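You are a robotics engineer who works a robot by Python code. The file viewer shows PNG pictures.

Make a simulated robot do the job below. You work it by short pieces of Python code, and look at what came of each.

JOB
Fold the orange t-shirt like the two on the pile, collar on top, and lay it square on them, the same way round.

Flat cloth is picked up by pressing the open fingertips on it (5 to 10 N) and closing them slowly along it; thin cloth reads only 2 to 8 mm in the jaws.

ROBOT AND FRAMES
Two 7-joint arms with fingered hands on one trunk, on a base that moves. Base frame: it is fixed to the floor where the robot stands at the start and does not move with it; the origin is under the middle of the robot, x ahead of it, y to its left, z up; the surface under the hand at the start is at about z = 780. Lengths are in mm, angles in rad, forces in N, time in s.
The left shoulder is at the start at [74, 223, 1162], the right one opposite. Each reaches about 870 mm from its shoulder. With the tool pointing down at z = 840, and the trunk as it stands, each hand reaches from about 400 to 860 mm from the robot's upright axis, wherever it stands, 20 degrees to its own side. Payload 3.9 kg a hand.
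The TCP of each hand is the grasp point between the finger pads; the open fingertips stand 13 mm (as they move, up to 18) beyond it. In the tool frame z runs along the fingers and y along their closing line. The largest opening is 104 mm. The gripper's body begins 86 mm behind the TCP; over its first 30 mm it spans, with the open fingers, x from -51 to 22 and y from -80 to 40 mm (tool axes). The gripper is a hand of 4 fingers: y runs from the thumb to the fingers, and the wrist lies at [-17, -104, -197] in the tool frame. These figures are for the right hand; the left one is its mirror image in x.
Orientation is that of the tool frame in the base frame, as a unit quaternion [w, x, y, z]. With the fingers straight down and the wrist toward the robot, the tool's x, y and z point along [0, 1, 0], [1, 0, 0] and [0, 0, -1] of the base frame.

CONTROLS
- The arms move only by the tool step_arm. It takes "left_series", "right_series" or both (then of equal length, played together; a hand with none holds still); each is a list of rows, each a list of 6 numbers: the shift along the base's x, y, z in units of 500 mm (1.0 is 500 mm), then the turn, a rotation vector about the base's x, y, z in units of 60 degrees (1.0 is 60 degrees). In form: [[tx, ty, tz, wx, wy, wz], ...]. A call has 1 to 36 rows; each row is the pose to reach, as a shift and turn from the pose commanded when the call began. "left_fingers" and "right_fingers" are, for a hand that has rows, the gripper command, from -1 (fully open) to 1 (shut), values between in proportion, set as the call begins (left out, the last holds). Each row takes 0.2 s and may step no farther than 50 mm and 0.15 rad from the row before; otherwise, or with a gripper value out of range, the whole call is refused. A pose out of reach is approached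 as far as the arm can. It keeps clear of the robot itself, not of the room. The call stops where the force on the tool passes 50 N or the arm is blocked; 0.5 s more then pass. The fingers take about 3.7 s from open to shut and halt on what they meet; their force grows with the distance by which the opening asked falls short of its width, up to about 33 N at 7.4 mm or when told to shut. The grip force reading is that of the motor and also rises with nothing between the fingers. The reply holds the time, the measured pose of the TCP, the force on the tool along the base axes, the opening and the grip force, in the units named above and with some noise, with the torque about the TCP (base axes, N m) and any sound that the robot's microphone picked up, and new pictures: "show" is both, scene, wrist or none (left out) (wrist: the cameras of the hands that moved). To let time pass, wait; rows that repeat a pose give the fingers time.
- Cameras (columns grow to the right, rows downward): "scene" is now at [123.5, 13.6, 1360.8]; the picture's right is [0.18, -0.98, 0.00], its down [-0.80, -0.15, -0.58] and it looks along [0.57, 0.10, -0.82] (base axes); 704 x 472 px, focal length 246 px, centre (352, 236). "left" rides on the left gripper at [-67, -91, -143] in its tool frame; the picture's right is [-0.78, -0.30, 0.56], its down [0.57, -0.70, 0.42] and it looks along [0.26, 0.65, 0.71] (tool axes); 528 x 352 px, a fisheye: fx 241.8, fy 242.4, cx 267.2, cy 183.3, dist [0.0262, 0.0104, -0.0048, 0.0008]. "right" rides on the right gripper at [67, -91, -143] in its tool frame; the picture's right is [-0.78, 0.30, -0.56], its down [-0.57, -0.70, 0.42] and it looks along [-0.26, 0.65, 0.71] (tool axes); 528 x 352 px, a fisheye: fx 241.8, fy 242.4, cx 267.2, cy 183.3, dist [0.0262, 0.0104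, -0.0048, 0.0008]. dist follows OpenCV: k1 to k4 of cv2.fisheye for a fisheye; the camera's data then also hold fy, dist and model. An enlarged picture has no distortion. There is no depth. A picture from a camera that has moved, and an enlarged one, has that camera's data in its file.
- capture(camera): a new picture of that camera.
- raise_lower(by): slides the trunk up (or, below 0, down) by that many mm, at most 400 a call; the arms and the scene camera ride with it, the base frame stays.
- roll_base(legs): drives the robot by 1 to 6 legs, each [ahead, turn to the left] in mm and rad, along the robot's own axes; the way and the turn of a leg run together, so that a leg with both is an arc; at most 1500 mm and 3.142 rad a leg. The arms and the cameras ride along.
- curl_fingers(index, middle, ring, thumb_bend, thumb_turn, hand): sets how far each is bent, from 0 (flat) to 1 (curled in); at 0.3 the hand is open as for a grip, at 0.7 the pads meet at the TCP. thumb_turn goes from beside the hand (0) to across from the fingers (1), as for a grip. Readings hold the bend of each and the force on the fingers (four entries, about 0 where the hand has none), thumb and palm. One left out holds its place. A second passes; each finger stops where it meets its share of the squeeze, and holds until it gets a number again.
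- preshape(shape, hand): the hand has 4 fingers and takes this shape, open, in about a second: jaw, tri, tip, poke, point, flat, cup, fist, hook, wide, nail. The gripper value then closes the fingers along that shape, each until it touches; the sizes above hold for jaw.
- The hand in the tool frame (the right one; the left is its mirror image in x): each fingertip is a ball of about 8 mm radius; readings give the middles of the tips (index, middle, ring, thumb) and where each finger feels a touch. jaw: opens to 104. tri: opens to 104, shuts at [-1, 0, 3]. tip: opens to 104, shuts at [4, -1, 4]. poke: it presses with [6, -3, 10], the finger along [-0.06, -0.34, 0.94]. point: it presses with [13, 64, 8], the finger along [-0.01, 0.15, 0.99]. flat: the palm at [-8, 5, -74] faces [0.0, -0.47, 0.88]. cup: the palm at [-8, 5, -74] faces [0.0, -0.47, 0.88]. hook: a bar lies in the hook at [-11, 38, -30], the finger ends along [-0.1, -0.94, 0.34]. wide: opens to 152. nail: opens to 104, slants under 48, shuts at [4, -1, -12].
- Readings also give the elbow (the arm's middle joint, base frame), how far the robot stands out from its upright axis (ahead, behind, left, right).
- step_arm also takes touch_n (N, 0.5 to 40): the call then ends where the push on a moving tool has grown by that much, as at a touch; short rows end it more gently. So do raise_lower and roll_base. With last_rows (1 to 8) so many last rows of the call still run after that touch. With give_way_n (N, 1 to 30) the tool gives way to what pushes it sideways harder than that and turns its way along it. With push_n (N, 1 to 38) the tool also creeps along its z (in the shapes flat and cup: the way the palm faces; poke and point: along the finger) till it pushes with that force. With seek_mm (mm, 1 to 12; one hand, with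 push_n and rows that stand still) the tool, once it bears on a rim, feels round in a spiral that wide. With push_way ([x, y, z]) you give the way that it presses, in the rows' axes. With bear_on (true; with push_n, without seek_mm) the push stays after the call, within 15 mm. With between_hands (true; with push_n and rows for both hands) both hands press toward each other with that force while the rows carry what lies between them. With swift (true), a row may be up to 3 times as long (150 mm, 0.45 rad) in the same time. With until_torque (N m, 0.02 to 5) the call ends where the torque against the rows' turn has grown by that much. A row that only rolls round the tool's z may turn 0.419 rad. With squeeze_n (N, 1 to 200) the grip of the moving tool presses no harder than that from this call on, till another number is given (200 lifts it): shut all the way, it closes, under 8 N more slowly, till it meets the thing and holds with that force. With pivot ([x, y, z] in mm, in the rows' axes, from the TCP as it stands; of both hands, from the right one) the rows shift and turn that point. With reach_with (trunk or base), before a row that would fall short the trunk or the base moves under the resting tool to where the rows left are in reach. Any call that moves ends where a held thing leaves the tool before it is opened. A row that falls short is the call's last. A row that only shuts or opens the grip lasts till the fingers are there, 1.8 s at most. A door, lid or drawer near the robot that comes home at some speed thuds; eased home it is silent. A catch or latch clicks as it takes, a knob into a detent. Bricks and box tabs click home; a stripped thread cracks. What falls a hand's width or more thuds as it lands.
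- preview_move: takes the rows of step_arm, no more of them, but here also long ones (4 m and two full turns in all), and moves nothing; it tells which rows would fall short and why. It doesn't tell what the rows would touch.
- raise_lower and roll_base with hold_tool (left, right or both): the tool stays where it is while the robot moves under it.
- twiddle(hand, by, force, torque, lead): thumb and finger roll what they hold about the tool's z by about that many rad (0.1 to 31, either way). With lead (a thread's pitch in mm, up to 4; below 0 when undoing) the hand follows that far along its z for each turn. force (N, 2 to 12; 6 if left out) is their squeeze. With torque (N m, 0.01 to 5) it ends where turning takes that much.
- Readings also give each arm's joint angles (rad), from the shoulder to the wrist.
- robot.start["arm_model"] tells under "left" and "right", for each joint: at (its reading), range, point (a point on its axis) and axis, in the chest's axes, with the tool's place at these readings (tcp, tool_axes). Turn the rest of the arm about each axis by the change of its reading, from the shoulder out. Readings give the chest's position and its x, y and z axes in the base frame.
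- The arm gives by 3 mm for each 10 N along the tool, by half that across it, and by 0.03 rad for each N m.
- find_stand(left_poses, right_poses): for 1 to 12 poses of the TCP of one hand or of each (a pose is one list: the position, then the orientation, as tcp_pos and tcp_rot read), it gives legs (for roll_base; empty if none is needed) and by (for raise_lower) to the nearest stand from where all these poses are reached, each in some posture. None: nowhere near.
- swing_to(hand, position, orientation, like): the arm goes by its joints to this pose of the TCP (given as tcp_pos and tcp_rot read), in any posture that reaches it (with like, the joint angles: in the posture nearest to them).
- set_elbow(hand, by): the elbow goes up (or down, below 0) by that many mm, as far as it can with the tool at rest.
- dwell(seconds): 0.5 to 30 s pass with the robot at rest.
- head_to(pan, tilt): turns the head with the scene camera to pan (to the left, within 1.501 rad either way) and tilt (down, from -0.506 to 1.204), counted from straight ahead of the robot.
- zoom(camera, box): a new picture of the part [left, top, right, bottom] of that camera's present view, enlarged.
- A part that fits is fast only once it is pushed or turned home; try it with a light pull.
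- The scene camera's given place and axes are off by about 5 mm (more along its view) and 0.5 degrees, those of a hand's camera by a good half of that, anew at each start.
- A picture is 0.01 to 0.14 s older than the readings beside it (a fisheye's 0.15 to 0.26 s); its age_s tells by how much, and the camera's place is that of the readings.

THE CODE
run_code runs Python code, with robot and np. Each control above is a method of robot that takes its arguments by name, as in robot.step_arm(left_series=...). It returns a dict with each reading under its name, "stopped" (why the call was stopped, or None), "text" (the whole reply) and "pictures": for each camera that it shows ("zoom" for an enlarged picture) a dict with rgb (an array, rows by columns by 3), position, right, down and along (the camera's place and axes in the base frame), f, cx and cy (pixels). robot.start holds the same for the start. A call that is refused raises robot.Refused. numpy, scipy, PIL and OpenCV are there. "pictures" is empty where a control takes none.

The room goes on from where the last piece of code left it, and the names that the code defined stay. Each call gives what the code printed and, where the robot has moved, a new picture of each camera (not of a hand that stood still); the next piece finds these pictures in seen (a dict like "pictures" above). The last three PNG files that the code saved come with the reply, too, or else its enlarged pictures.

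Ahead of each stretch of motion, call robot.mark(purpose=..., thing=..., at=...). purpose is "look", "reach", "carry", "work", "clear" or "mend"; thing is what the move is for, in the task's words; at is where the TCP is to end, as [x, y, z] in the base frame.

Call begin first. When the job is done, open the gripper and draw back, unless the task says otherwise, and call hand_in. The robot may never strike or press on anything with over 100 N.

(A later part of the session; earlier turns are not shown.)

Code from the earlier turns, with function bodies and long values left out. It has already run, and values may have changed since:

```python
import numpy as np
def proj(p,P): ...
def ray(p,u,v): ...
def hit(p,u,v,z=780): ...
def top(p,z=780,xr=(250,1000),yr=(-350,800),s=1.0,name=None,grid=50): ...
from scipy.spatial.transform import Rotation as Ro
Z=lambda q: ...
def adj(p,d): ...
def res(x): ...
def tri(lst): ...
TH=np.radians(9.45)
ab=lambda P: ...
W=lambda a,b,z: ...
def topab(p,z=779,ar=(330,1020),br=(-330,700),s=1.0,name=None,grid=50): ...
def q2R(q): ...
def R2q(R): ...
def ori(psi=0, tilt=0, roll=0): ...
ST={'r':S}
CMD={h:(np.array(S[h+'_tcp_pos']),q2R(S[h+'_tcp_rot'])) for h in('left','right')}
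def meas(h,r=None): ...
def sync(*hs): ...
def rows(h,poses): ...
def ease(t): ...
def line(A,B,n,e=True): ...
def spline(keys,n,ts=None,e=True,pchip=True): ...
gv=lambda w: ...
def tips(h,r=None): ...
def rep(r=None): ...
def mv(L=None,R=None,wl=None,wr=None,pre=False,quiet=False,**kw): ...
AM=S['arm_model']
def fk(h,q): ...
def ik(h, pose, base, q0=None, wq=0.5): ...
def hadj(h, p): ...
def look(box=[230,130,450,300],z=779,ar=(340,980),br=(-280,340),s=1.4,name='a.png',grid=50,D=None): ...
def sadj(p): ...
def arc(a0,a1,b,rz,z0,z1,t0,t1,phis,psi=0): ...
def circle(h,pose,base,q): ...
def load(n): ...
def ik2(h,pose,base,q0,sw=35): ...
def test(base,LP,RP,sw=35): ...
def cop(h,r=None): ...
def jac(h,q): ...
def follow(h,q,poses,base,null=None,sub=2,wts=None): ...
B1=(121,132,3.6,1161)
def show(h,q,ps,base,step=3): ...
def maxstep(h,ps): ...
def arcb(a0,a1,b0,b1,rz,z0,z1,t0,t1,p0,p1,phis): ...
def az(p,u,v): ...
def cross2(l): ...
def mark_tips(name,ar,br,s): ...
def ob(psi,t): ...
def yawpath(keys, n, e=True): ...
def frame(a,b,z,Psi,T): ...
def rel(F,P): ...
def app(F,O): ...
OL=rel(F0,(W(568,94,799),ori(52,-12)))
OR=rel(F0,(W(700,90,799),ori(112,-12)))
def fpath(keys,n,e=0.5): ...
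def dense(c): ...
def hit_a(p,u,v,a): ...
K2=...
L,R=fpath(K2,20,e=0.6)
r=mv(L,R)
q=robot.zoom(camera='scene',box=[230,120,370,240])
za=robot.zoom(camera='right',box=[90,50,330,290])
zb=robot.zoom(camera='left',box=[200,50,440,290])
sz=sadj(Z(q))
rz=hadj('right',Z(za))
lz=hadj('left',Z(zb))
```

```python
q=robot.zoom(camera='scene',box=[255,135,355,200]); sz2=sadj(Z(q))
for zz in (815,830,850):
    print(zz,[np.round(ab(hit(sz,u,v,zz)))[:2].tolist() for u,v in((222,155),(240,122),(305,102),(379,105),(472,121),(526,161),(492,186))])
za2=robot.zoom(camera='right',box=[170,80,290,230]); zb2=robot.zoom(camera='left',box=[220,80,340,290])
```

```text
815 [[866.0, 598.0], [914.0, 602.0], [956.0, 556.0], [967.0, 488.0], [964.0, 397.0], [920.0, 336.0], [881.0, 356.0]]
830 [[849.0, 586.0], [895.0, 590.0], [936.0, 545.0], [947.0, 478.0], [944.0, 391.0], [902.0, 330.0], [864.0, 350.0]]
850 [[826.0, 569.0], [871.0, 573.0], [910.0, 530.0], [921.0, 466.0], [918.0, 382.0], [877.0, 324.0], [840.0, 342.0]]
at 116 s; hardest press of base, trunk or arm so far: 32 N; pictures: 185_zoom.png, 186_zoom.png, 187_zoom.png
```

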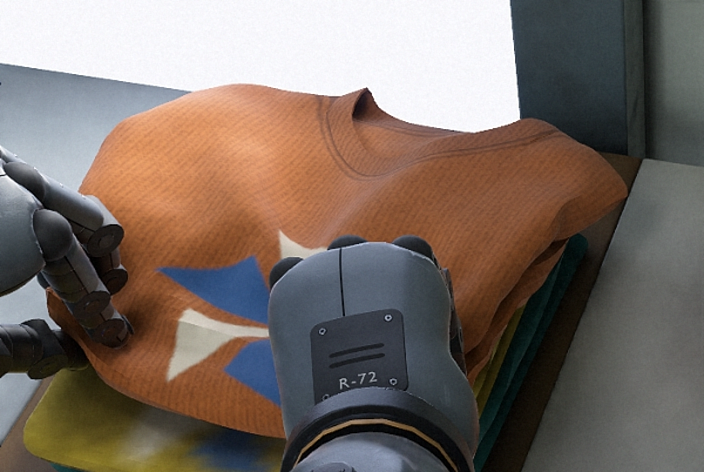

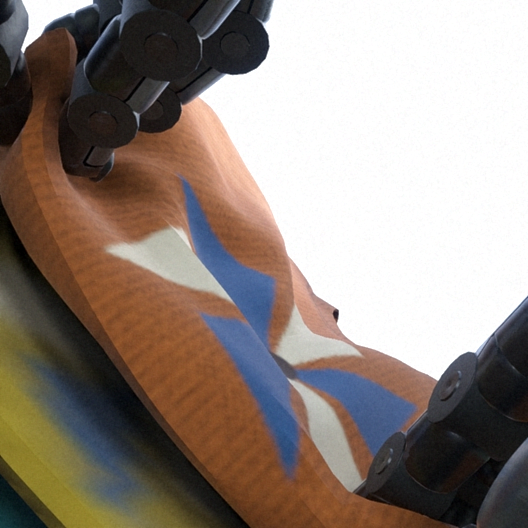

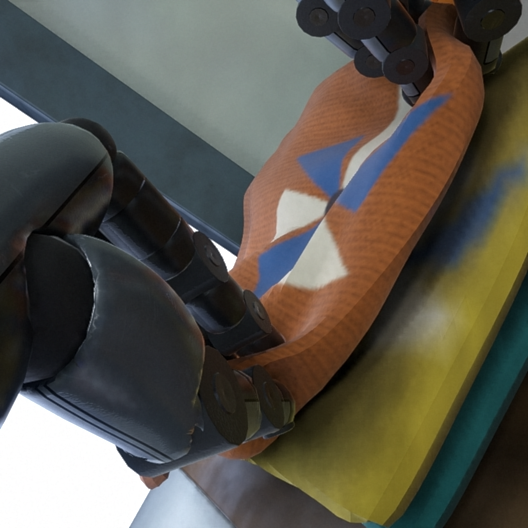

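```python
def trypath(ac,Psi,T=-44,bt=-180):
    u=np.array([np.cos(np.radians(Psi)),np.sin(np.radians(Psi))]); top_=np.array([ac,bt])
    K1=[(741,465,845,2.4,-24),(765,466,905,2.4,-28),(795,466,995,0,-32),(785,430,1078,-12,-32),(700,260,1090,-48,-30),(ac+15,20,1070,Psi+8,-36),(*top_,1030,Psi,T)]
    K2=[(*top_,1030,Psi,T)]+[(*(top_-u*s),z_,Psi,t) for s,z_,t in((4,1001,T),(27,966,T),(70,917,-40),(118,865,-34),(153,828,-27),(166,815,-22))]
    return K1,K2
for ac,Psi in((590,-88),(570,-85),(560,-80)):
    K1,K2=trypath(ac,Psi); L,R=fpath(K1,24); L2,R2=fpath(K2,10); print(ac,Psi); mv(L+L2,R+R2,pre=True)
```

```text
590 -88
left hand would fall short: row 23, 24, 25, 26, 27, 28, 29 (row 23: the arm is stretched; short by 8.0 mm and 0.0 rad; another posture of the arm reaches the last pose; with reach_with the robot looks for a place from which the rows are in reach)
right hand would fall short: row 22, 23, 24, 25, 26, 27, 28, 29, 30, 31, 32, 33, 34 (row 22: the arm would meet the robot's body; short by 13.0 mm and 0.017 rad; another posture of the arm reaches the last pose; with reach_with the robot looks for a place from which the rows are in reach)
left fingertips at the last pose, as now bent (base frame): [[636.0, 92.0, 813.0], [650.0, 82.0, 818.0], [669.0, 80.0, 824.0], [651.0, 102.0, 806.0]]
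right fingertips at the last pose, as now bent (base frame): [[520.0, 75.0, 810.0], [507.0, 62.0, 813.0], [488.0, 59.0, 816.0], [502.0, 82.0, 802.0]]
570 -85
right hand would fall short: row 20, 21, 22, 23, 24, 25, 26, 27, 28, 29, 30, 31, 32, 33, 34 (row 20: the arm would meet the robot's body; short by 11.0 mm and 0.017 rad; another posture of the arm reaches the last pose; with reach_with the robot looks for a place from which the rows are in reach)
left fingertips at the last pose, as now bent (base frame): [[608.0, 89.0, 813.0], [622.0, 80.0, 818.0], [640.0, 79.0, 824.0], [622.0, 100.0, 806.0]]
right fingertips at the last pose, as now bent (base frame): [[493.0, 66.0, 810.0], [480.0, 53.0, 813.0], [462.0, 49.0, 816.0], [474.0, 73.0, 802.0]]
560 -80
right hand would fall short: row 19, 20, 21, 22, 23, 24, 25, 26, 27, 28, 29, 30, 31, 32, 33, 34 (row 19: the arm would meet the robot's body; short by 26.0 mm and 0.035 rad; another posture of the arm reaches the last pose; with reach_with the robot looks for a place from which the rows are in reach)
left fingertips at the last pose, as now bent (base frame): [[583.0, 88.0, 813.0], [598.0, 81.0, 818.0], [616.0, 81.0, 824.0], [596.0, 101.0, 806.0]]
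right fingertips at the last pose, as now bent (base frame): [[470.0, 56.0, 810.0], [459.0, 42.0, 813.0], [441.0, 36.0, 816.0], [451.0, 61.0, 802.0]]
at 117 s; hardest press of base, trunk or arm so far: 32 N; pictures: scene
```

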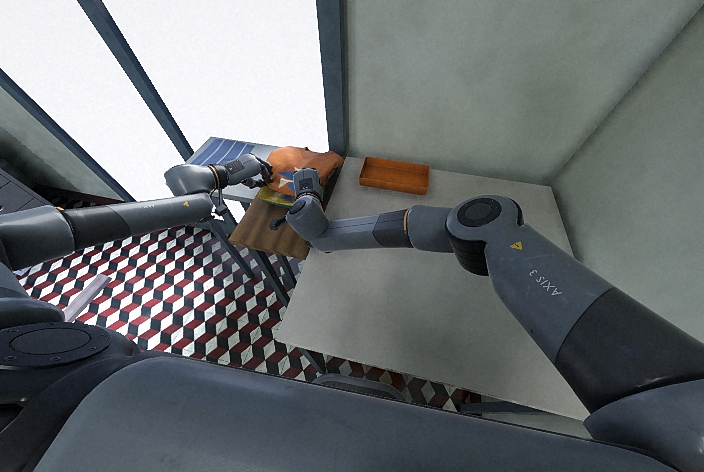

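```python
def wrist(P): return P[0]+P[1].apply([0,0,0])
def feas(h,pose,base,sws=(0,20,40,60,80,100)):
    # best joint margin over elbow swivels, with the elbow off the wall
    out=[]; rg=np.array(AM[h]['range'])
    for sw in sws:
        q,e,pts,s=ik2(h,pose,base,[0.9,0.5,-0.9,1.5,0.4,-1.3,0.8],sw)
        if e<1 and abs(s-sw)<6 and pts[3][1]>-300: out.append((sw,round(float(np.min(np.minimum(q-rg[:,0],rg[:,1]-q))),2)))
    return out
for base in((121,132,3.6,1161),(121,132,-10,1230)):
  for T in (10,-10):
    for k in((600,-170,1030,-90,T),(600,-10,815,-90,T)):
        F=frame(*k); print(base,k,'L',feas('left',app(F,OL),base,(20,50,80)),'R',feas('right',app(F,OR),base))
```

```text
(121, 132, 3.6, 1161) (600, -170, 1030, -90, 10) L [] R []
(121, 132, 3.6, 1161) (600, -10, 815, -90, 10) L [] R []
(121, 132, 3.6, 1161) (600, -170, 1030, -90, -10) L [] R [(0, 0.03)]
(121, 132, 3.6, 1161) (600, -10, 815, -90, -10) L [] R []
(121, 132, -10, 1230) (600, -170, 1030, -90, 10) L [] R []
(121, 132, -10, 1230) (600, -10, 815, -90, 10) L [(20, 0.37), (50, 0.43), (80, 0.47)] R [(80, 0.1)]
(121, 132, -10, 1230) (600, -170, 1030, -90, -10) L [] R [(0, 0.06)]
(121, 132, -10, 1230) (600, -10, 815, -90, -10) L [(20, 0.47), (50, 0.57), (80, 0.65)] R [(0, 0.05)]
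at 117 s; hardest press of base, trunk or arm so far: 32 N; pictures: none, as the robot has not moved
```

```python
K1=[(741,465,845,2.4,-24),(762,466,905,2.4,-27),(788,466,1000,2,-30),(775,445,1095,0,-30),(680,280,1112,0,-28),(552,160,1095,0,-22)]
L,R=fpath(K1,32,e=0.6); print(maxstep('left',L),maxstep('right',R))
o=follow('right',ST['r']['right_joint angles'],R,B1); print('elbow',np.round(o[-1][1]),min(x[1][1] for x in o),np.round(o[-1][0],2))
pv=mv(L,R,pre=True)
if 'every row is in reach' in pv['text'] and min(x[1][1] for x in o)>-270:
    robot.mark(purpose='mend',thing='orange t-shirt back to the table, its sleeves have spread',at=[float(v) for v in W(590,95,815)])
    r=mv(L,R)
```

```text
(np.float64(31.1), 0.014) (np.float64(31.1), 0.014)
elbow [ 226. -355. 1272.] -354.80685241986504 [ 1.32  2.03 -1.34  2.5   0.27 -1.15  1.65]
right hand would fall short: row 29, 30, 31, 32 (row 29: the arm would meet the robot's body; short by 9.0 mm and 0.0 rad; the last pose is in reach with the trunk moved by -50.0 mm; with reach_with the robot looks for a place from which the rows are in reach)
left fingertips at the last pose, as now bent (base frame): [[512.0, 308.0, 1093.0], [523.0, 322.0, 1098.0], [525.0, 340.0, 1104.0], [503.0, 323.0, 1086.0]]
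right fingertips at the last pose, as now bent (base frame): [[525.0, 192.0, 1090.0], [537.0, 178.0, 1093.0], [539.0, 160.0, 1096.0], [517.0, 174.0, 1082.0]]
at 117 s; hardest press of base, trunk or arm so far: 32 N; pictures: scene
```

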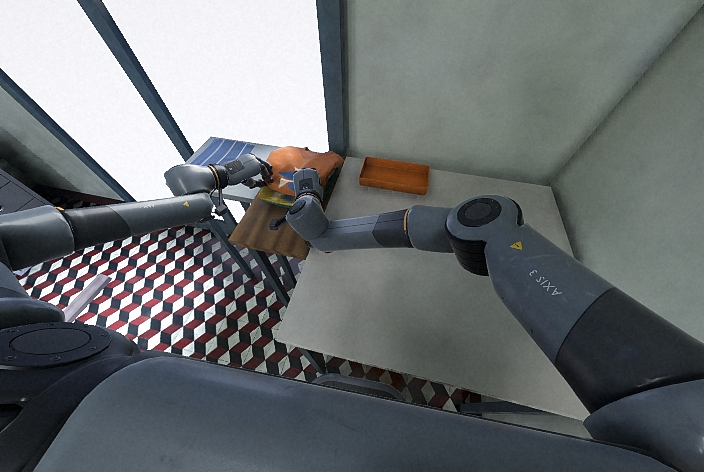

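```python
K1=[(741,465,845,2.4,-24),(762,466,905,2.4,-27),(788,466,1000,2,-30),(775,440,1095,0,-30),(700,290,1112,0,-26),(625,160,1095,0,-20)]
L,R=fpath(K1,30,e=0.6)
q,c_,rad,d_,o_,sw,el=circle('right',meas('right'),B1,ST['r']['right_joint angles']); print(sw,el,rad,c_)
for s in (70,50,35,20):
    q,e,pts,s2=ik2('right',meas('right'),B1,ST['r']['right_joint angles'],s); print(s,np.round(q,2),round(e,1),np.round(pts[3]))
    o=follow('right',q,R,B1); print('    ->',np.round(o[-1][1]),round(min(x[1][1] for x in o)),np.round(o[-1][0],2),round(min(x[0][1] for x in o),2))
o=follow('right',ST['r']['right_joint angles'],R,B1)
for i in range(0,30,3): print(i,np.round(ab(R[i][0])),np.round(o[i][1]),np.round(o[i][0],2))
```

```text
93.41227151068802 [ 481.53356628   16.45861299 1081.50059371] 139.26483193314547 [ 371.35256206  101.29509912 1073.91044601]
70 [ 1.12  0.01 -1.56  1.04 -0.24 -1.01  1.7 ] 0.0 [ 460.    5. 1028.]
    -> [ 399. -303. 1106.] -303 [ 0.82  1.15 -0.85  2.5   0.27 -1.41  1.21] 0.02
50 [ 1.13  0.01 -1.57  1.04 -0.24 -1.01  1.7 ] 0.0 [ 461.    5. 1029.]
    -> [ 399. -305. 1110.] -305 [ 0.83  1.16 -0.86  2.5   0.28 -1.4   1.22] 0.02
35 [ 1.09  0.   -1.51  1.03 -0.28 -1.    1.66] 0.2 [ 455.    5. 1020.]
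    -> [ 400. -293. 1078.] -293 [ 0.75  1.06 -0.79  2.5   0.24 -1.45  1.13] 0.01
20 [ 1.06 -0.01 -1.48  1.02 -0.31 -0.99  1.64] 0.3 [ 451.    5. 1014.]
    -> [ 400. -283. 1058.] -283 [ 0.7   0.99 -0.75  2.5   0.22 -1.48  1.06] 0.0
0 [743. 399. 851.] [ 484.   14. 1086.] [ 1.36  0.04 -1.83  1.11  0.01 -1.03  1.91]
3 [756. 400. 887.] [ 491.   10. 1103.] [ 1.41  0.08 -1.8   1.14  0.02 -1.04  1.87]
6 [773. 400. 938.] [ 498.    5. 1128.] [ 1.49  0.12 -1.75  1.18  0.06 -1.04  1.82]
9 [ 787.  400. 1001.] [ 504.   -0. 1158.] [ 1.57  0.18 -1.69  1.23  0.13 -1.06  1.74]
12 [ 776.  382. 1082.] [ 509.  -23. 1202.] [ 1.67  0.3  -1.58  1.42  0.26 -1.16  1.63]
15 [ 753.  337. 1102.] [ 513.  -72. 1216.] [ 1.67  0.48 -1.55  1.67  0.27 -1.24  1.61]
18 [ 716.  261. 1109.] [ 503. -151. 1226.] [ 1.62  0.75 -1.52  2.02  0.29 -1.31  1.6 ]
21 [ 682.  198. 1109.] [ 477. -215. 1231.] [ 1.58  0.98 -1.49  2.27  0.3  -1.32  1.6 ]
24 [ 653.  148. 1104.] [ 442. -264. 1235.] [ 1.53  1.19 -1.48  2.46  0.32 -1.29  1.59]
27 [ 631.  111. 1097.] [ 404. -301. 1238.] [ 1.48  1.37 -1.46  2.5   0.32 -1.23  1.58]
at 117 s; hardest press of base, trunk or arm so far: 32 N; pictures: none, as the robot has not moved
```

```python
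B2=(121,132,3.6,1291)
KA=[(741,465,975,2.4,-24),(750,455,1060,1,-20),(745,400,1105,0,-12),(715,280,1110,0,0)]
KB=[(715,280,1110,0,0),(660,200,1100,0,6),(600,160,1085,0,10)]
LA,RA=fpath(KA,14); LB,RB=fpath(KB,10)
o=follow('right',ST['r']['right_joint angles'],RA,B2); print(np.round(o[-1][1]),np.round(o[-1][0],2))
o2=follow('right',o[-1][0],RB,B2); print('no set',np.round(o2[-1][1]),np.round(o2[-1][0],2))
for s in (60,40,25):
    q,e,pts,s2=ik2('right',RA[-1],B2,o[-1][0],s); print(s,np.round(q,2),round(e,1),np.round(pts[3]))
    o2=follow('right',q,RB,B2); print('    ->',np.round(o2[-1][1]),round(min(x[1][1] for x in o2)),np.round(o2[-1][0],2),round(min(x[0][1] for x in o2),2))
    LC,RC=fpath([(600,160,1085,0,10),(590,160,1010,0,10),(580,160,975,0,10)],6); o3=follow('right',o2[-1][0],RC,B2); print('    ->',np.round(o3[-1][1]),np.round(o3[-1][0],2))
o=follow('left',ST['r']['left_joint angles'],LA+LB+LC,B2); print('left',np.round(o[-1][1]),np.round(o[-1][0],2),np.round(o[23][0],2))
```

```text
[ 494. -188. 1320.] [ 1.46  0.84 -1.51  2.    0.64 -1.1   1.5 ]
no set [ 408. -304. 1338.] [ 1.33  1.33 -1.51  2.5   0.7  -1.06  1.49]
60 [ 1.19  0.74 -1.22  1.98  0.54 -1.26  1.29] 0.0 [ 488. -186. 1244.]
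    -> [ 402. -308. 1262.] -308 [ 0.94  1.22 -1.11  2.49  0.69 -1.24  1.32] 0.78
    -> [ 383. -304. 1203.] [ 0.73  1.12 -1.31  2.39  0.28 -1.13  1.39]
40 [ 1.1   0.69 -1.13  1.97  0.5  -1.31  1.22] 0.1 [ 483. -180. 1217.]
    -> [ 397. -303. 1227.] -303 [ 0.8   1.14 -0.97  2.48  0.66 -1.32  1.24] 0.72
    -> [ 368. -302. 1175.] [ 0.6   1.07 -1.18  2.38  0.27 -1.18  1.3 ]
25 [ 1.06  0.66 -1.09  1.96  0.48 -1.33  1.18] 0.0 [ 480. -177. 1206.]
    -> [ 394. -299. 1211.] -299 [ 0.75  1.1  -0.92  2.48  0.65 -1.36  1.2 ] 0.69
    -> [ 362. -299. 1163.] [ 0.55  1.04 -1.13  2.38  0.27 -1.2   1.25]
left [ 394.  550. 1397.] [ 1.79  1.13 -2.39  2.09 -0.38 -0.2   2.27] [ 2.23  1.18 -2.56  2.15 -0.24  0.    2.33]
at 117 s; hardest press of base, trunk or arm so far: 32 N; pictures: none, as the robot has not moved
```

```python
def elbow_walk(h,q,by):
    q=np.array(q,float); P0_,R0_,J,ps=jac(h,q); z0=ps[3][2]; rg=np.array(AM[h]['range'])
    for it in range(600):
        P,Rm,J,ps=jac(h,q); n=np.linalg.svd(J)[2][-1]; dz=jac(h,q+1e-3*n)[3][3][2]-ps[3][2]
        if abs(dz)<5e-3 or (ps[3][2]-z0-by)*np.sign(by)>=0: break
        qn=q+0.02*n*np.sign(dz)*np.sign(by); P,Rm,J,_=jac(h,qn)
        qn=qn+np.linalg.pinv(J)@np.r_[(P0_-P)/1000,Ro.from_matrix(R0_@Rm.T).as_rotvec()]
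        if np.any(qn<rg[:,0]+.03) or np.any(qn>rg[:,1]-.03): break
        q=qn
    return q,jac(h,q)[3][3][2]-z0
for h,A,Bp,C in(('right',RA,RB,RC),('left',LA,LB,LC)):
    o=follow(h,ST['r'][h+'_joint angles'],A,B2); print(h,np.round(o[-1][1]),np.round(o[-1][0],2))
    for by in(-150,-200,-250,-300):
        q,dz=elbow_walk(h,o[-1][0],by); o2=follow(h,q,Bp+C,B2)
        print('  ',round(dz),np.round(q,2),'->',np.round(o2[9][1]),np.round(o2[9][0],2),'->',np.round(o2[-1][1]),np.round(o2[-1][0],2))
```

```text
right [ 494. -188. 1320.] [ 1.46  0.84 -1.51  2.    0.64 -1.1   1.5 ]
   -150 [ 0.95  0.57 -0.98  1.94  0.4  -1.39  1.07] -> [ 383. -279. 1157.] [ 0.59  0.94 -0.77  2.46  0.58 -1.48  1.07] -> [ 336. -286. 1122.] [ 0.39  0.92 -0.98  2.36  0.24 -1.26  1.1 ]
   -200 [ 0.8   0.39 -0.81  1.91  0.26 -1.47  0.88] -> [ 357. -226. 1083.] [ 0.42  0.64 -0.63  2.42  0.42 -1.65  0.83] -> [ 291. -246. 1063.] [ 0.19  0.69 -0.8   2.34  0.16 -1.36  0.85]
   -250 [ 0.63  0.07 -0.61  1.85  0.01 -1.53  0.57] -> [ 313. -119. 1022.] [ 0.27  0.2  -0.51  2.36  0.12 -1.8   0.46] -> [ 228. -152. 1009.] [-0.02  0.3  -0.63  2.29 -0.01 -1.44  0.47]
   -262 [ 0.54 -0.16 -0.48  1.81 -0.18 -1.52  0.36] -> [ 283.  -42. 1014.] [ 0.19 -0.08 -0.45  2.31 -0.1  -1.83  0.2 ] -> [ 193.  -77. 1001.] [-0.12  0.02 -0.56  2.26 -0.14 -1.46  0.21]
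left [ 334.  586. 1420.] [ 1.9   1.39 -2.28  1.79 -0.23  0.25  1.99]
   -151 [ 0.85  1.3  -0.82  1.63 -1.36  0.75  2.73] -> [ 337.  606. 1255.] [ 0.86  1.21 -0.82  2.   -1.73  0.9   2.99] -> [ 261.  547. 1084.] [ 0.24  0.74 -0.39  1.98 -2.16  1.11  2.99]
   -201 [ 0.67  1.14 -0.52  1.62 -1.55  0.91  2.75] -> [ 323.  566. 1143.] [ 0.52  0.86 -0.37  2.   -1.97  1.26  2.99] -> [ 246.  516. 1056.] [ 0.17  0.59 -0.29  1.99 -2.24  1.22  2.96]
   -251 [ 0.57  0.95 -0.28  1.61 -1.75  1.09  2.73] -> [ 315.  522. 1091.] [ 0.43  0.63 -0.21  2.01 -2.12  1.44  2.99] -> [ 240.  499. 1044.] [ 0.14  0.52 -0.24  1.99 -2.28  1.26  2.92]
   -302 [ 0.51  0.7  -0.05  1.62 -1.96  1.3   2.67] -> [ 311.  496. 1070.] [ 0.39  0.51 -0.14  2.01 -2.21  1.52  2.99] -> [ 237.  488. 1037.] [ 0.13  0.48 -0.21  1.99 -2.31  1.29  2.89]
at 117 s; hardest press of base, trunk or arm so far: 32 N; pictures: none, as the robot has not moved
```

```python
for KA in ([(741,465,975,2.4,-24),(735,455,1060,1,-5),(715,410,1105,0,12),(690,330,1110,0,20)],
           [(741,465,975,2.4,-24),(725,460,1040,2,0),(700,440,1100,0,20)],
           [(741,465,975,2.4,-24),(725,460,1040,5,0),(700,380,1105,15,15)]):
  KB=[KA[-1],(660,220,1105,0,12),(600,160,1085,0,10)]
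  LA,RA=fpath(KA,14); LB,RB=fpath(KB,10); print(KA[-1])
  for h,A,Bp,C in(('right',RA,RB,RC),('left',LA,LB,LC)):
    o=follow(h,ST['r'][h+'_joint angles'],A,B2); print(h,np.round(o[-1][1]),np.round(o[-1][0],2),round(max(x[3] for x in o),1))
    for by in((-220,) if h=='right' else (-200,-300)):
        q,dz=elbow_walk(h,o[-1][0],by); o2=follow(h,q,Bp+C,B2)
        print('  ',round(dz),np.round(q,2),'->',np.round(o2[9][1]),np.round(o2[9][0],2),'->',np.round(o2[-1][1]),np.round(o2[-1][0],2))
```

```text
(690, 330, 1110, 0, 20)
right [ 510. -134. 1311.] [ 1.48  0.64 -1.32  1.78  1.11 -1.21  1.29] 0.0
   -207 [ 0.78 -0.23 -0.41  1.58  0.06 -1.78  0.51] -> [ 292.  -67. 1014.] [ 0.22  0.01 -0.47  2.33 -0.02 -1.82  0.29] -> [ 203. -103. 1001.] [-0.09  0.11 -0.58  2.27 -0.1  -1.46  0.29]
left [ 345.  579. 1422.] [ 1.91  1.34 -2.29  1.53 -0.37  0.73  2.27] 0.0
   -200 [ 0.75  1.09 -0.49  1.39 -1.47  1.32  2.73] -> [ 323.  565. 1141.] [ 0.52  0.86 -0.37  2.   -1.98  1.26  2.99] -> [ 246.  515. 1056.] [ 0.17  0.59 -0.29  1.99 -2.24  1.22  2.96]
   -300 [ 0.63  0.56  0.16  1.4  -2.11  1.77  2.64] -> [ 307.  463. 1050.] [ 0.36  0.38 -0.07  2.02 -2.3   1.61  2.97] -> [ 229.  463. 1024.] [ 0.1   0.37 -0.16  2.   -2.36  1.35  2.82]
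(700, 440, 1100, 0, 20)
right [ 510.  -20. 1307.] [ 1.58  0.26 -1.36  1.35  1.13 -1.18  1.27] 0.0
   -149 [ 1.03 -0.37 -0.43  1.14  0.07 -1.57  0.66] -> [ 291.  -63. 1013.] [ 0.21 -0.   -0.47  2.33 -0.04 -1.82  0.27] -> [ 202.  -98. 1001.] [-0.1   0.1  -0.58  2.27 -0.1  -1.46  0.28]
left [ 341.  591. 1399.] [ 1.78  1.37 -2.29  1.27 -0.24  0.92  2.02] 0.0
   -201 [ 0.68  0.99 -0.2   1.1  -1.61  1.53  2.44] -> [ 317.  533. 1101.] [ 0.44  0.68 -0.25  2.   -2.09  1.4   2.99] -> [ 242.  503. 1047.] [ 0.15  0.54 -0.25  1.99 -2.27  1.25  2.93]
   -270 [ 0.76  0.41  0.64  1.19 -2.56  1.98  2.21] -> [ 293.  331. 1025.] [ 0.31 -0.11  0.15  2.08 -2.69  1.86  2.61] -> [ 209.  329. 1004.] [ 0.   -0.12  0.06  2.04 -2.68  1.58  2.45]
(700, 380, 1105, 15, 15)
right [ 515.  -92. 1323.] [ 1.56  0.52 -1.42  1.57  1.17 -0.98  1.01] 0.0
   -196 [ 0.89 -0.27 -0.37  1.38  0.16 -1.58  0.29] -> [ 286.  -50. 1013.] [ 0.2  -0.05 -0.46  2.32 -0.07 -1.83  0.23] -> [ 196.  -86. 1001.] [-0.11  0.05 -0.56  2.26 -0.13 -1.46  0.24]
left [ 300.  598. 1432.] [ 2.05  1.49 -2.49  1.68 -0.43  0.49  2.4 ] 0.0
   -202 [ 0.54  1.24 -0.36  1.54 -1.52  1.13  2.92] -> [ 325.  572. 1152.] [ 0.54  0.9  -0.4   2.   -1.95  1.23  2.99] -> [ 247.  518. 1058.] [ 0.18  0.6  -0.29  1.98 -2.23  1.21  2.97]
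   -300 [ 0.46  0.8   0.1   1.55 -1.97  1.5   2.85] -> [ 312.  498. 1071.] [ 0.39  0.52 -0.15  2.01 -2.2   1.52  2.99] -> [ 237.  489. 1038.] [ 0.13  0.48 -0.22  1.99 -2.3   1.29  2.89]
at 117 s; hardest press of base, trunk or arm so far: 32 N; pictures: none, as the robot has not moved
```

```python
for end in ((700,260,1110,20,-10),(700,260,1110,10,-15),(690,230,1110,15,-5),(700,280,1110,30,-5)):
  KA=[(741,465,975,2.4,-24),(750,455,1060,3,-24),(740,390,1105,end[3]*0.6,-18),end]
  KB=[end,(640,185,1100,end[3]*0.4,3),(600,160,1085,0,10)]
  LA,RA=fpath(KA,14); LB,RB=fpath(KB,10); print(end)
  for h,A,Bp,C in(('right',RA,RB,RC),('left',LA,LB,LC)):
    o=follow(h,ST['r'][h+'_joint angles'],A,B2); print(h,np.round(o[-1][1]),np.round(o[-1][0],2),round(max(x[3] for x in o),1))
    for by in((-230,) if h=='right' else (-250,-330)):
        q,dz=elbow_walk(h,o[-1][0],by); o2=follow(h,q,Bp+C,B2)
        print('  ',round(dz),np.round(q,2),'->',np.round(o2[9][1]),np.round(o2[9][0],2),'->',np.round(o2[-1][1]),np.round(o2[-1][0],2))
```

```text
(700, 260, 1110, 20, -10)
right [ 470. -230. 1349.] [ 1.54  1.03 -1.73  2.02  0.32 -0.61  1.5 ] 0.0
   -231 [ 0.69  0.58 -0.77  2.01  0.41 -1.08  0.56] -> [ 365. -242. 1101.] [ 0.46  0.72 -0.66  2.43  0.47 -1.61  0.9 ] -> [ 304. -259. 1078.] [ 0.24  0.76 -0.84  2.34  0.18 -1.33  0.92]
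left [ 284.  631. 1259.] [ 0.66  1.37 -0.87  2.31  0.46 -0.83  1.  ] 0.0
   -241 [ 0.25  0.05 -0.13  2.24  0.17 -1.46 -0.15] -> [ 289.  342. 1022.] [ 0.29 -0.04 -0.22  2.24  0.42 -1.85 -0.14] -> [ 205.  351. 1002.] [-0.   -0.   -0.31  2.2   0.36 -1.55 -0.28]
   -241 [ 0.25  0.05 -0.13  2.24  0.17 -1.46 -0.15] -> [ 289.  342. 1022.] [ 0.29 -0.04 -0.22  2.24  0.42 -1.85 -0.14] -> [ 205.  351. 1002.] [-0.   -0.   -0.31  2.2   0.36 -1.55 -0.28]
(700, 260, 1110, 10, -15)
right [ 474. -228. 1324.] [ 1.45  0.99 -1.68  2.1   0.16 -0.91  1.64] 0.0
   -231 [ 0.61  0.51 -0.82  2.05  0.07 -1.16  0.74] -> [ 358. -226. 1084.] [ 0.42  0.65 -0.63  2.42  0.42 -1.65  0.84] -> [ 292. -246. 1064.] [ 0.19  0.69 -0.8   2.34  0.16 -1.36  0.85]
left [ 281.  634. 1312.] [ 0.92  1.52 -1.22  2.25  0.32 -0.48  1.1 ] 0.0
   -251 [ 0.23  0.59 -0.23  2.25  0.55 -1.14  0.03] -> [ 303.  493. 1064.] [ 0.36  0.52 -0.38  2.3   0.79 -1.54  0.24] -> [ 231.  496. 1040.] [ 0.12  0.53 -0.5   2.25  0.62 -1.28  0.12]
   -294 [ 0.24  0.06 -0.05  2.22  0.37 -1.4  -0.37] -> [ 290.  343. 1022.] [ 0.29 -0.03 -0.22  2.24  0.42 -1.84 -0.14] -> [ 205.  352. 1002.] [-0.    0.   -0.32  2.2   0.36 -1.55 -0.28]
(690, 230, 1110, 15, -5)
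right [ 456. -248. 1359.] [ 1.55  1.11 -1.72  2.13  0.48 -0.7   1.45] 0.0
   -230 [ 0.69  0.66 -0.75  2.1   0.46 -1.19  0.66] -> [ 369. -251. 1111.] [ 0.48  0.77 -0.68  2.44  0.49 -1.59  0.93] -> [ 310. -265. 1086.] [ 0.27  0.79 -0.87  2.35  0.2  -1.32  0.96]
left [ 305.  626. 1295.] [ 0.92  1.41 -1.1   2.3   0.63 -0.75  1.  ] 0.0
   -251 [ 0.31  0.39 -0.26  2.24  0.43 -1.43  0.13] -> [ 298.  448. 1040.] [ 0.33  0.35 -0.32  2.29  0.69 -1.65  0.13] -> [ 220.  453. 1019.] [ 0.07  0.37 -0.44  2.23  0.55 -1.38 -0.  ]
   -271 [ 0.31  0.04 -0.14  2.2   0.24 -1.56 -0.15] -> [ 290.  345. 1022.] [ 0.29 -0.03 -0.22  2.24  0.42 -1.84 -0.13] -> [ 205.  353. 1002.] [-0.    0.01 -0.32  2.2   0.37 -1.55 -0.28]
(700, 280, 1110, 30, -5)
right [ 479. -193. 1393.] [ 1.76  0.93 -1.92  1.88  0.56 -0.32  1.38] 0.0
   -231 [ 0.87  0.63 -0.83  1.89  0.74 -1.    0.42] -> [ 377. -268. 1137.] [ 0.54  0.87 -0.73  2.45  0.54 -1.52  1.01] -> [ 326. -278. 1107.] [ 0.34  0.87 -0.93  2.36  0.22 -1.29  1.04]
left [ 281.  624. 1223.] [ 0.53  1.26 -0.69  2.34  0.51 -1.07  1.01] 0.0
   -204 [ 0.26  0.05 -0.15  2.24  0.04 -1.55  0.01] -> [ 290.  343. 1022.] [ 0.29 -0.03 -0.22  2.24  0.42 -1.84 -0.14] -> [ 205.  352. 1002.] [-0.    0.   -0.32  2.2   0.36 -1.55 -0.28]
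   -204 [ 0.26  0.05 -0.15  2.24  0.04 -1.55  0.01] -> [ 290.  343. 1022.] [ 0.29 -0.03 -0.22  2.24  0.42 -1.84 -0.14] -> [ 205.  352. 1002.] [-0.    0.   -0.32  2.2   0.36 -1.55 -0.28]
at 117 s; hardest press of base, trunk or arm so far: 32 N; pictures: none, as the robot has not moved
```

```python
robot.mark(purpose='mend',thing='orange t-shirt back to the table, its sleeves have spread',at=[float(v) for v in W(590,95,815)])
r=robot.raise_lower(by=130); ST['r']=r; sync(); rep(r)
end=(700,265,1112,20,-10)
KA=[(741,465,975,2.4,-24),(750,460,1060,3,-24),(740,395,1108,12,-18),end]
L,R=fpath(KA,16,e=0.7); print(maxstep('left',L),maxstep('right',R))
pv=mv(L,R,pre=True)
if 'every row is in reach' in pv['text']: r=mv(L,R)
```

```text
t 119.6 stopped None base [98.7, 152.4, 0.235] chest z 1292.3
left ab [742.9 533.1 976.1] err [0. 0. 0.] 0.0 F [0.3, -0.2, 0.2] w 0.0 gf 18.2 ff [0.0, 0.0, 0.0, 0.0, 0.0, 0.0]
   tips [[743.4, 525.1, 972.5], [754.8, 536.9, 978.2], [759.7, 555.3, 983.8], [736.0, 542.4, 965.8]] q [0.616, 1.412, -1.206, 1.569, 0.674, 0.333, 0.394] elb [ 268.  636. 1255.]
right ab [739.1 401.3 972.2] err [0. 0. 0.] 0.0 F [0.4, 0.1, 0.1] w 0.0 gf 17.5 ff [0.0, 0.0, 0.0, 0.0, 0.0, 0.0]
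   tips [[739.8, 409.3, 969.0], [750.2, 393.7, 972.7], [750.2, 374.9, 976.3], [730.4, 391.7, 961.0]] q [1.354, 0.026, -1.852, 1.086, 0.003, -1.033, 1.932] elb [ 481.   17. 1213.]
(np.float64(26.1), 0.065) (np.float64(24.6), 0.065)
every row is in reach
left fingertips at the last pose, as now bent (base frame): [[621.0, 428.0, 1109.0], [627.0, 445.0, 1112.0], [624.0, 464.0, 1117.0], [605.0, 439.0, 1104.0]]
right fingertips at the last pose, as now bent (base frame): [[673.0, 324.0, 1108.0], [689.0, 315.0, 1110.0], [699.0, 299.0, 1113.0], [671.0, 303.0, 1103.0]]
t 123.5 stopped None base [98.7, 152.4, 0.235] chest z 1291.5
left ab [ 681.2  327.6 1113.3] err [-0.2 -0.8  0.6] 0.4 F [0.0, -0.1, 0.1] w 0.0 gf 18.2 ff [0.0, 0.0, 0.0, 0.0, 0.0, 0.0]
   tips [[683.2, 319.8, 1109.7], [691.7, 336.8, 1111.0], [691.8, 354.3, 1116.5], [669.6, 333.7, 1105.0]] q [0.689, 1.407, -0.901, 2.318, 0.476, -0.81, 1.012] elb [ 283.  632. 1270.]
right ab [ 718.9  201.2 1111.7] err [ 0.3 -0.4  0.4] 0.3 F [0.0, 0.3, 0.0] w 0.0 gf 17.9 ff [0.0, 0.0, 0.0, 0.1, 0.0, 0.0]
   tips [[716.4, 208.8, 1108.3], [731.5, 197.2, 1109.6], [738.0, 179.6, 1113.2], [710.7, 189.5, 1101.8]] q [1.548, 1.016, -1.735, 2.019, 0.326, -0.62, 1.511] elb [ 472. -227. 1351.]
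at 124 s; hardest press of base, trunk or arm so far: 32 N; pictures: scene, right, left
```

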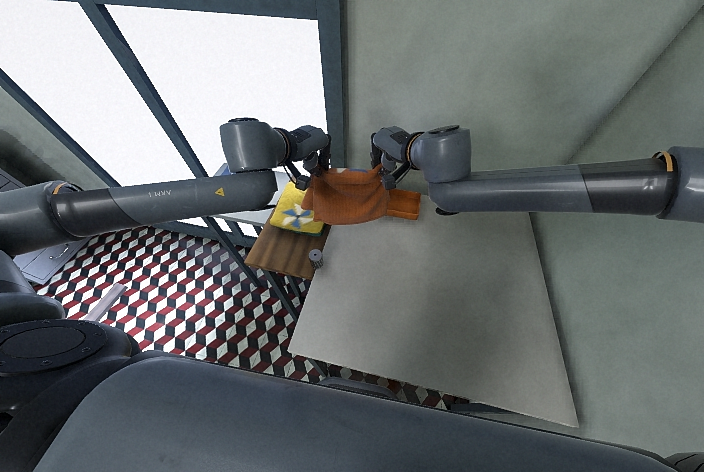

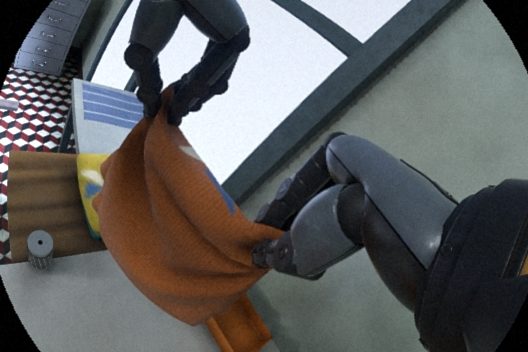

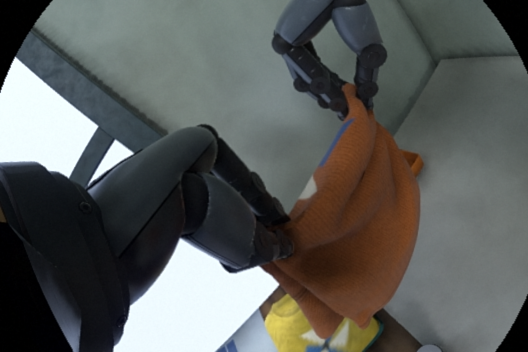

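```python
for h,by in(('right',-270),('left',-190)):
    q,dz=elbow_walk(h,ST['r'][h+'_joint angles'],by); print(h,np.round(q,2),dz)
r=robot.set_elbow(hand='right',by=-270); ST['r']=r; rep(r)
if not r['stopped']:
    r=robot.set_elbow(hand='left',by=-190); ST['r']=r; rep(r)
KB=[end,(640,190,1095,8,3),(590,162,1065,0,10)]
L,R=fpath(KB,10,e=0.8)
o=follow('right',r['right_joint angles'],R,B2); print([np.round(x[1]).tolist() for x in o[::3]],np.round(o[-1][0],2))
pv=mv(L,R,pre=True)
```

```text
right [ 0.59  0.38 -0.63  1.98  0.33 -1.17  0.38] -271.3546192376582
left [ 0.27  0.67 -0.33  2.28  0.42 -1.25  0.34] -192.42221298325205
t 128.1 stopped None base [98.7, 152.4, 0.235] chest z 1292.2
left ab [ 680.6  327.8 1113.1] err [-0.9 -0.6  0.4] 0.4 F [0.1, -0.1, 0.5] w 0.0 gf 18.0 ff [0.1, 0.0, 0.1, 0.0, 0.0, 0.0]
   tips [[682.5, 320.1, 1109.5], [691.1, 337.1, 1110.8], [691.1, 354.5, 1116.3], [668.9, 333.9, 1104.8]] q [0.686, 1.408, -0.901, 2.32, 0.473, -0.806, 1.014] elb [ 282.  633. 1271.]
right ab [ 718.9  200.6 1111.8] err [ 0.3 -1.   0.5] 0.2 F [0.0, 0.1, -0.2] w 0.0 gf 18.0 ff [0.0, 0.0, 0.0, 0.0, 0.1, 0.0]
   tips [[716.4, 208.1, 1108.4], [731.6, 196.6, 1109.7], [738.1, 179.0, 1113.4], [710.8, 188.8, 1101.9]] q [0.6, 0.403, -0.651, 1.99, 0.34, -1.162, 0.4] elb [ 404. -151. 1084.]
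t 129.8 stopped None base [98.7, 152.4, 0.235] chest z 1292.2
left ab [ 681.1  327.6 1113.3] err [-0.3 -0.8  0.6] 0.3 F [-0.1, -0.3, 0.4] w 0.0 gf 18.2 ff [0.1, 0.0, 0.0, 0.0, 0.0, 0.0]
   tips [[683.1, 319.9, 1109.8], [691.7, 336.8, 1111.1], [691.7, 354.3, 1116.6], [669.5, 333.8, 1104.9]] q [0.269, 0.67, -0.321, 2.283, 0.424, -1.239, 0.333] elb [ 271.  533. 1077.]
right ab [ 719.   200.4 1112.3] err [ 0.4 -1.3  1. ] 0.3 F [-0.3, 0.1, -0.2] w 0.0 gf 18.0 ff [0.0, 0.0, 0.1, 0.0, 0.0, 0.0]
   tips [[716.5, 207.9, 1108.9], [731.6, 196.4, 1110.2], [738.1, 178.8, 1113.9], [710.9, 188.6, 1102.4]] q [0.604, 0.405, -0.653, 1.99, 0.34, -1.162, 0.403] elb [ 405. -151. 1084.]
[[403.0, -154.0, 1083.0], [385.0, -173.0, 1075.0], [353.0, -189.0, 1060.0], [325.0, -196.0, 1049.0]] [ 0.3   0.5  -0.62  2.41  0.27 -1.67  0.71]
every row is in reach
left fingertips at the last pose, as now bent (base frame): [[547.0, 314.0, 1061.0], [558.0, 328.0, 1059.0], [564.0, 346.0, 1061.0], [535.0, 329.0, 1059.0]]
right fingertips at the last pose, as now bent (base frame): [[561.0, 198.0, 1063.0], [573.0, 184.0, 1061.0], [577.0, 166.0, 1064.0], [549.0, 180.0, 1061.0]]
at 130 s; hardest press of base, trunk or arm so far: 32 N; pictures: scene
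```

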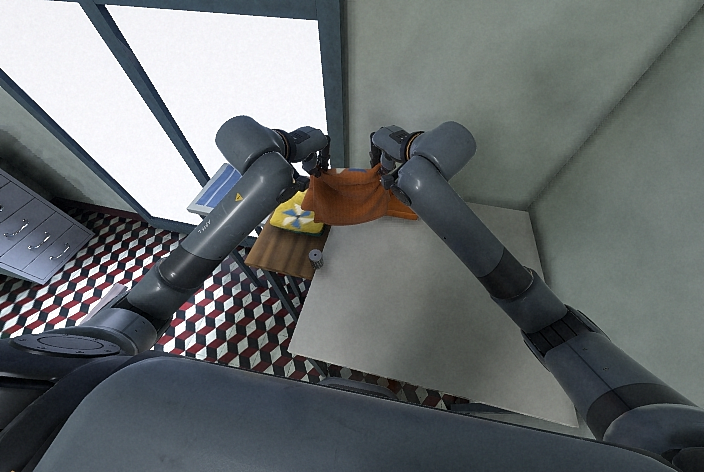

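```python
KB=[end,(645,185,1102,8,3),(592,158,1080,0,10)]
L,R=fpath(KB,10,e=0.8)
r=mv(L,R,quiet=True)
r=robot.roll_base(legs=[[-300,0]]); ST['r']=r; sync(); rep(r)
def basenow():
    r=ST['r']; c=ab(np.array(r['chest position'])); ax=r['chest axes']; hd=np.degrees(np.arctan2(ax[0][1],ax[0][0])-TH); return (c[0],c[1],hd,c[2])
print(basenow())
q=robot.zoom(camera='scene',box=[260,150,480,350])
```

```text
t 135.3 stopped None base [-197.7, 82.9, 0.234] chest z 1292.2
left ab [ 291.9  204.  1079.8] err [0. 0. 0.] 0.0 F [0.7, 0.2, -0.2] w 0.0 gf 18.1 ff [0.0, 0.0, 0.0, 0.1, 0.0, 0.1]
   tips [[289.1, 196.3, 1076.7], [302.9, 209.0, 1075.2], [310.8, 225.6, 1076.4], [279.3, 213.7, 1074.6]] q [0.367, 0.62, -0.431, 2.337, 0.812, -1.473, 0.302] elb [  -5.  496. 1078.]
right ab [ 284.6   72.3 1081.2] err [0. 0. 0.] 0.0 F [-0.1, -0.2, -0.3] w 0.0 gf 18.1 ff [0.0, 0.1, 0.0, 0.0, 0.1, 0.0]
   tips [[283.7, 79.4, 1077.9], [293.5, 63.9, 1075.5], [295.2, 45.5, 1079.0], [271.2, 64.2, 1077.1]] q [0.328, 0.501, -0.586, 2.426, 0.311, -1.709, 0.71] elb [  30. -215. 1054.]
(np.float64(-182.86880731101328), np.float64(112.75481946527827), np.float64(3.612042254435984), np.float64(1292.2))
at 136 s; hardest press of base, trunk or arm so far: 32 N; pictures: scene, right, left, 204_zoom.png
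```

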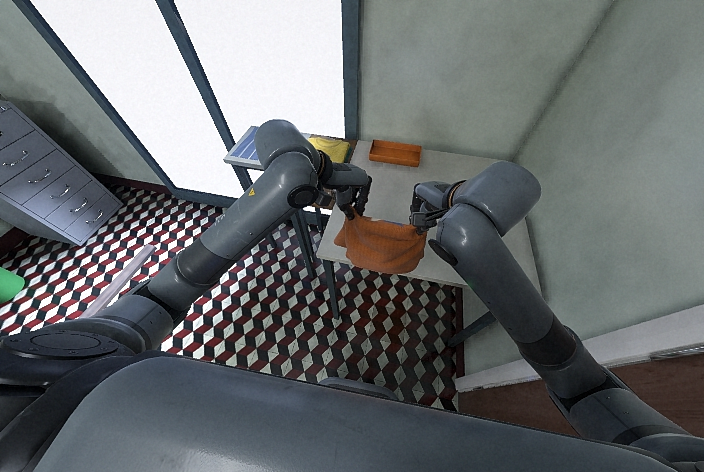

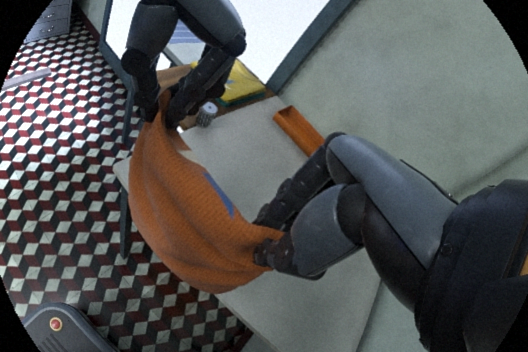

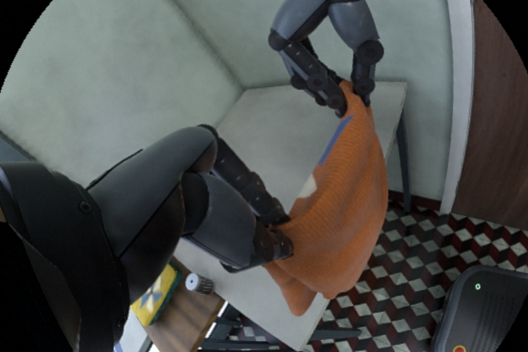

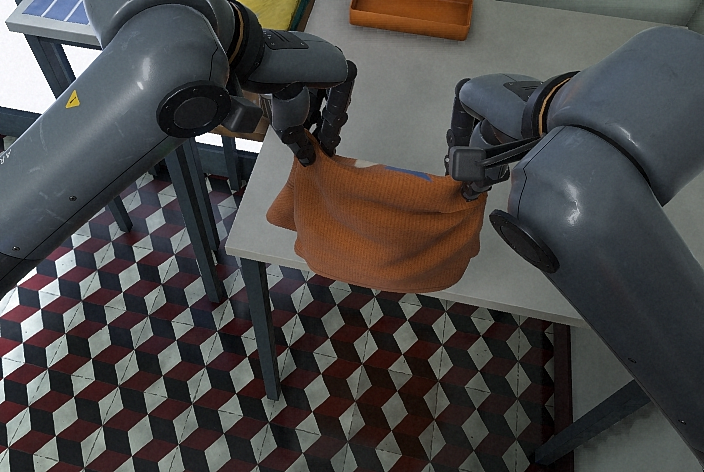

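```python
sz=sadj(Z(q)); lv=hadj('left',seen['left']); rv=hadj('right',seen['right'])
for n,l in {'shoulderL':[(sz,268,219),(lv,299,315)],'tabcorner':[(sz,225,247),(lv,299,348),(rv,114,167)],'hemL':[(sz,297,252),(lv,330,297)]}.items():
    P,e=tri(l); print(n,np.round(ab(P),1),e)
print([np.round(ab(hit(sz,u,v,776))) for u,v in((225,247),(590,322))])
zb=robot.zoom(camera='left',box=[250,180,420,350])
```

```text
shoulderL [313.2 268.9 896.5] [0.4, 0.4]
tabcorner [330.3 341.7 773.5] [3.3, 3.4, 0.2]
hemL [295.9 227.8 862.5] [1.2, 1.2]
[array([328., 344., 776.]), array([ 329., -158.,  776.])]
at 136 s; hardest press of base, trunk or arm so far: 32 N; pictures: 206_zoom.png
```

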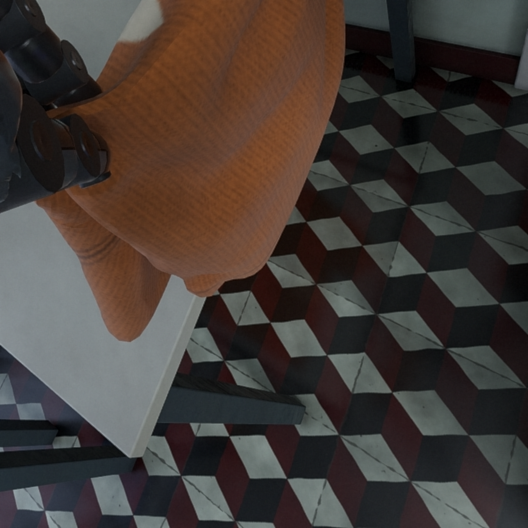

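```python
Fc=lambda: (CMD['left'][0]+CMD['right'][0])/2
c0=ab(Fc()); print(c0)
K=[(288.5,138,1080,0,10),(268,140,1050,0,26)]
L,R=fpath(K,5,e=1); print(maxstep('left',L),maxstep('right',R))
pv=mv(L,R,pre=True)
if 'every row is in reach' in pv['text']:
    r=mv(L,R,quiet=True)
    r=robot.raise_lower(by=-110); ST['r']=r; sync(); rep(r)
    q=robot.zoom(camera='scene',box=[260,150,480,350]); zb=robot.zoom(camera='left',box=[220,130,440,350])
```

```text
[ 288.25212951  138.19824468 1080.5       ]
(np.float64(11.1), 0.083) (np.float64(10.4), 0.083)
every row is in reach
left fingertips at the last pose, as now bent (base frame): [[233.0, 240.0, 1045.0], [242.0, 254.0, 1040.0], [248.0, 272.0, 1039.0], [219.0, 255.0, 1046.0]]
right fingertips at the last pose, as now bent (base frame): [[245.0, 123.0, 1049.0], [256.0, 110.0, 1044.0], [262.0, 92.0, 1046.0], [235.0, 106.0, 1052.0]]
t 139.6 stopped None base [-197.7, 82.9, 0.234] chest z 1182.2
left ab [271.4 205.6 939. ] err [0. 0. 0.] 0.0 F [0.1, -0.5, -0.1] w 0.0 gf 17.7 ff [0.0, 0.1, 0.0, 0.0, 0.0, 0.1]
   tips [[267.9, 197.8, 936.9], [280.8, 210.6, 931.5], [288.6, 227.2, 930.3], [257.9, 215.1, 937.3]] q [0.393, 0.592, -0.415, 2.225, 1.002, -1.6, 0.36] elb [  3. 490. 967.]
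right ab [263.6  74.1 943. ] err [0. 0. 0.] 0.0 F [-0.1, 0.2, 0.0] w 0.0 gf 17.8 ff [0.0, 0.0, 0.0, 0.0, 0.0, 0.0]
   tips [[261.8, 81.2, 940.1], [270.6, 65.6, 935.0], [272.1, 47.4, 938.3], [249.6, 65.9, 942.8]] q [0.347, 0.424, -0.52, 2.332, 0.525, -1.869, 0.733] elb [  36. -194.  939.]
at 140 s; hardest press of base, trunk or arm so far: 32 N; pictures: scene, right, left, 210_zoom.png, 211_zoom.png
```

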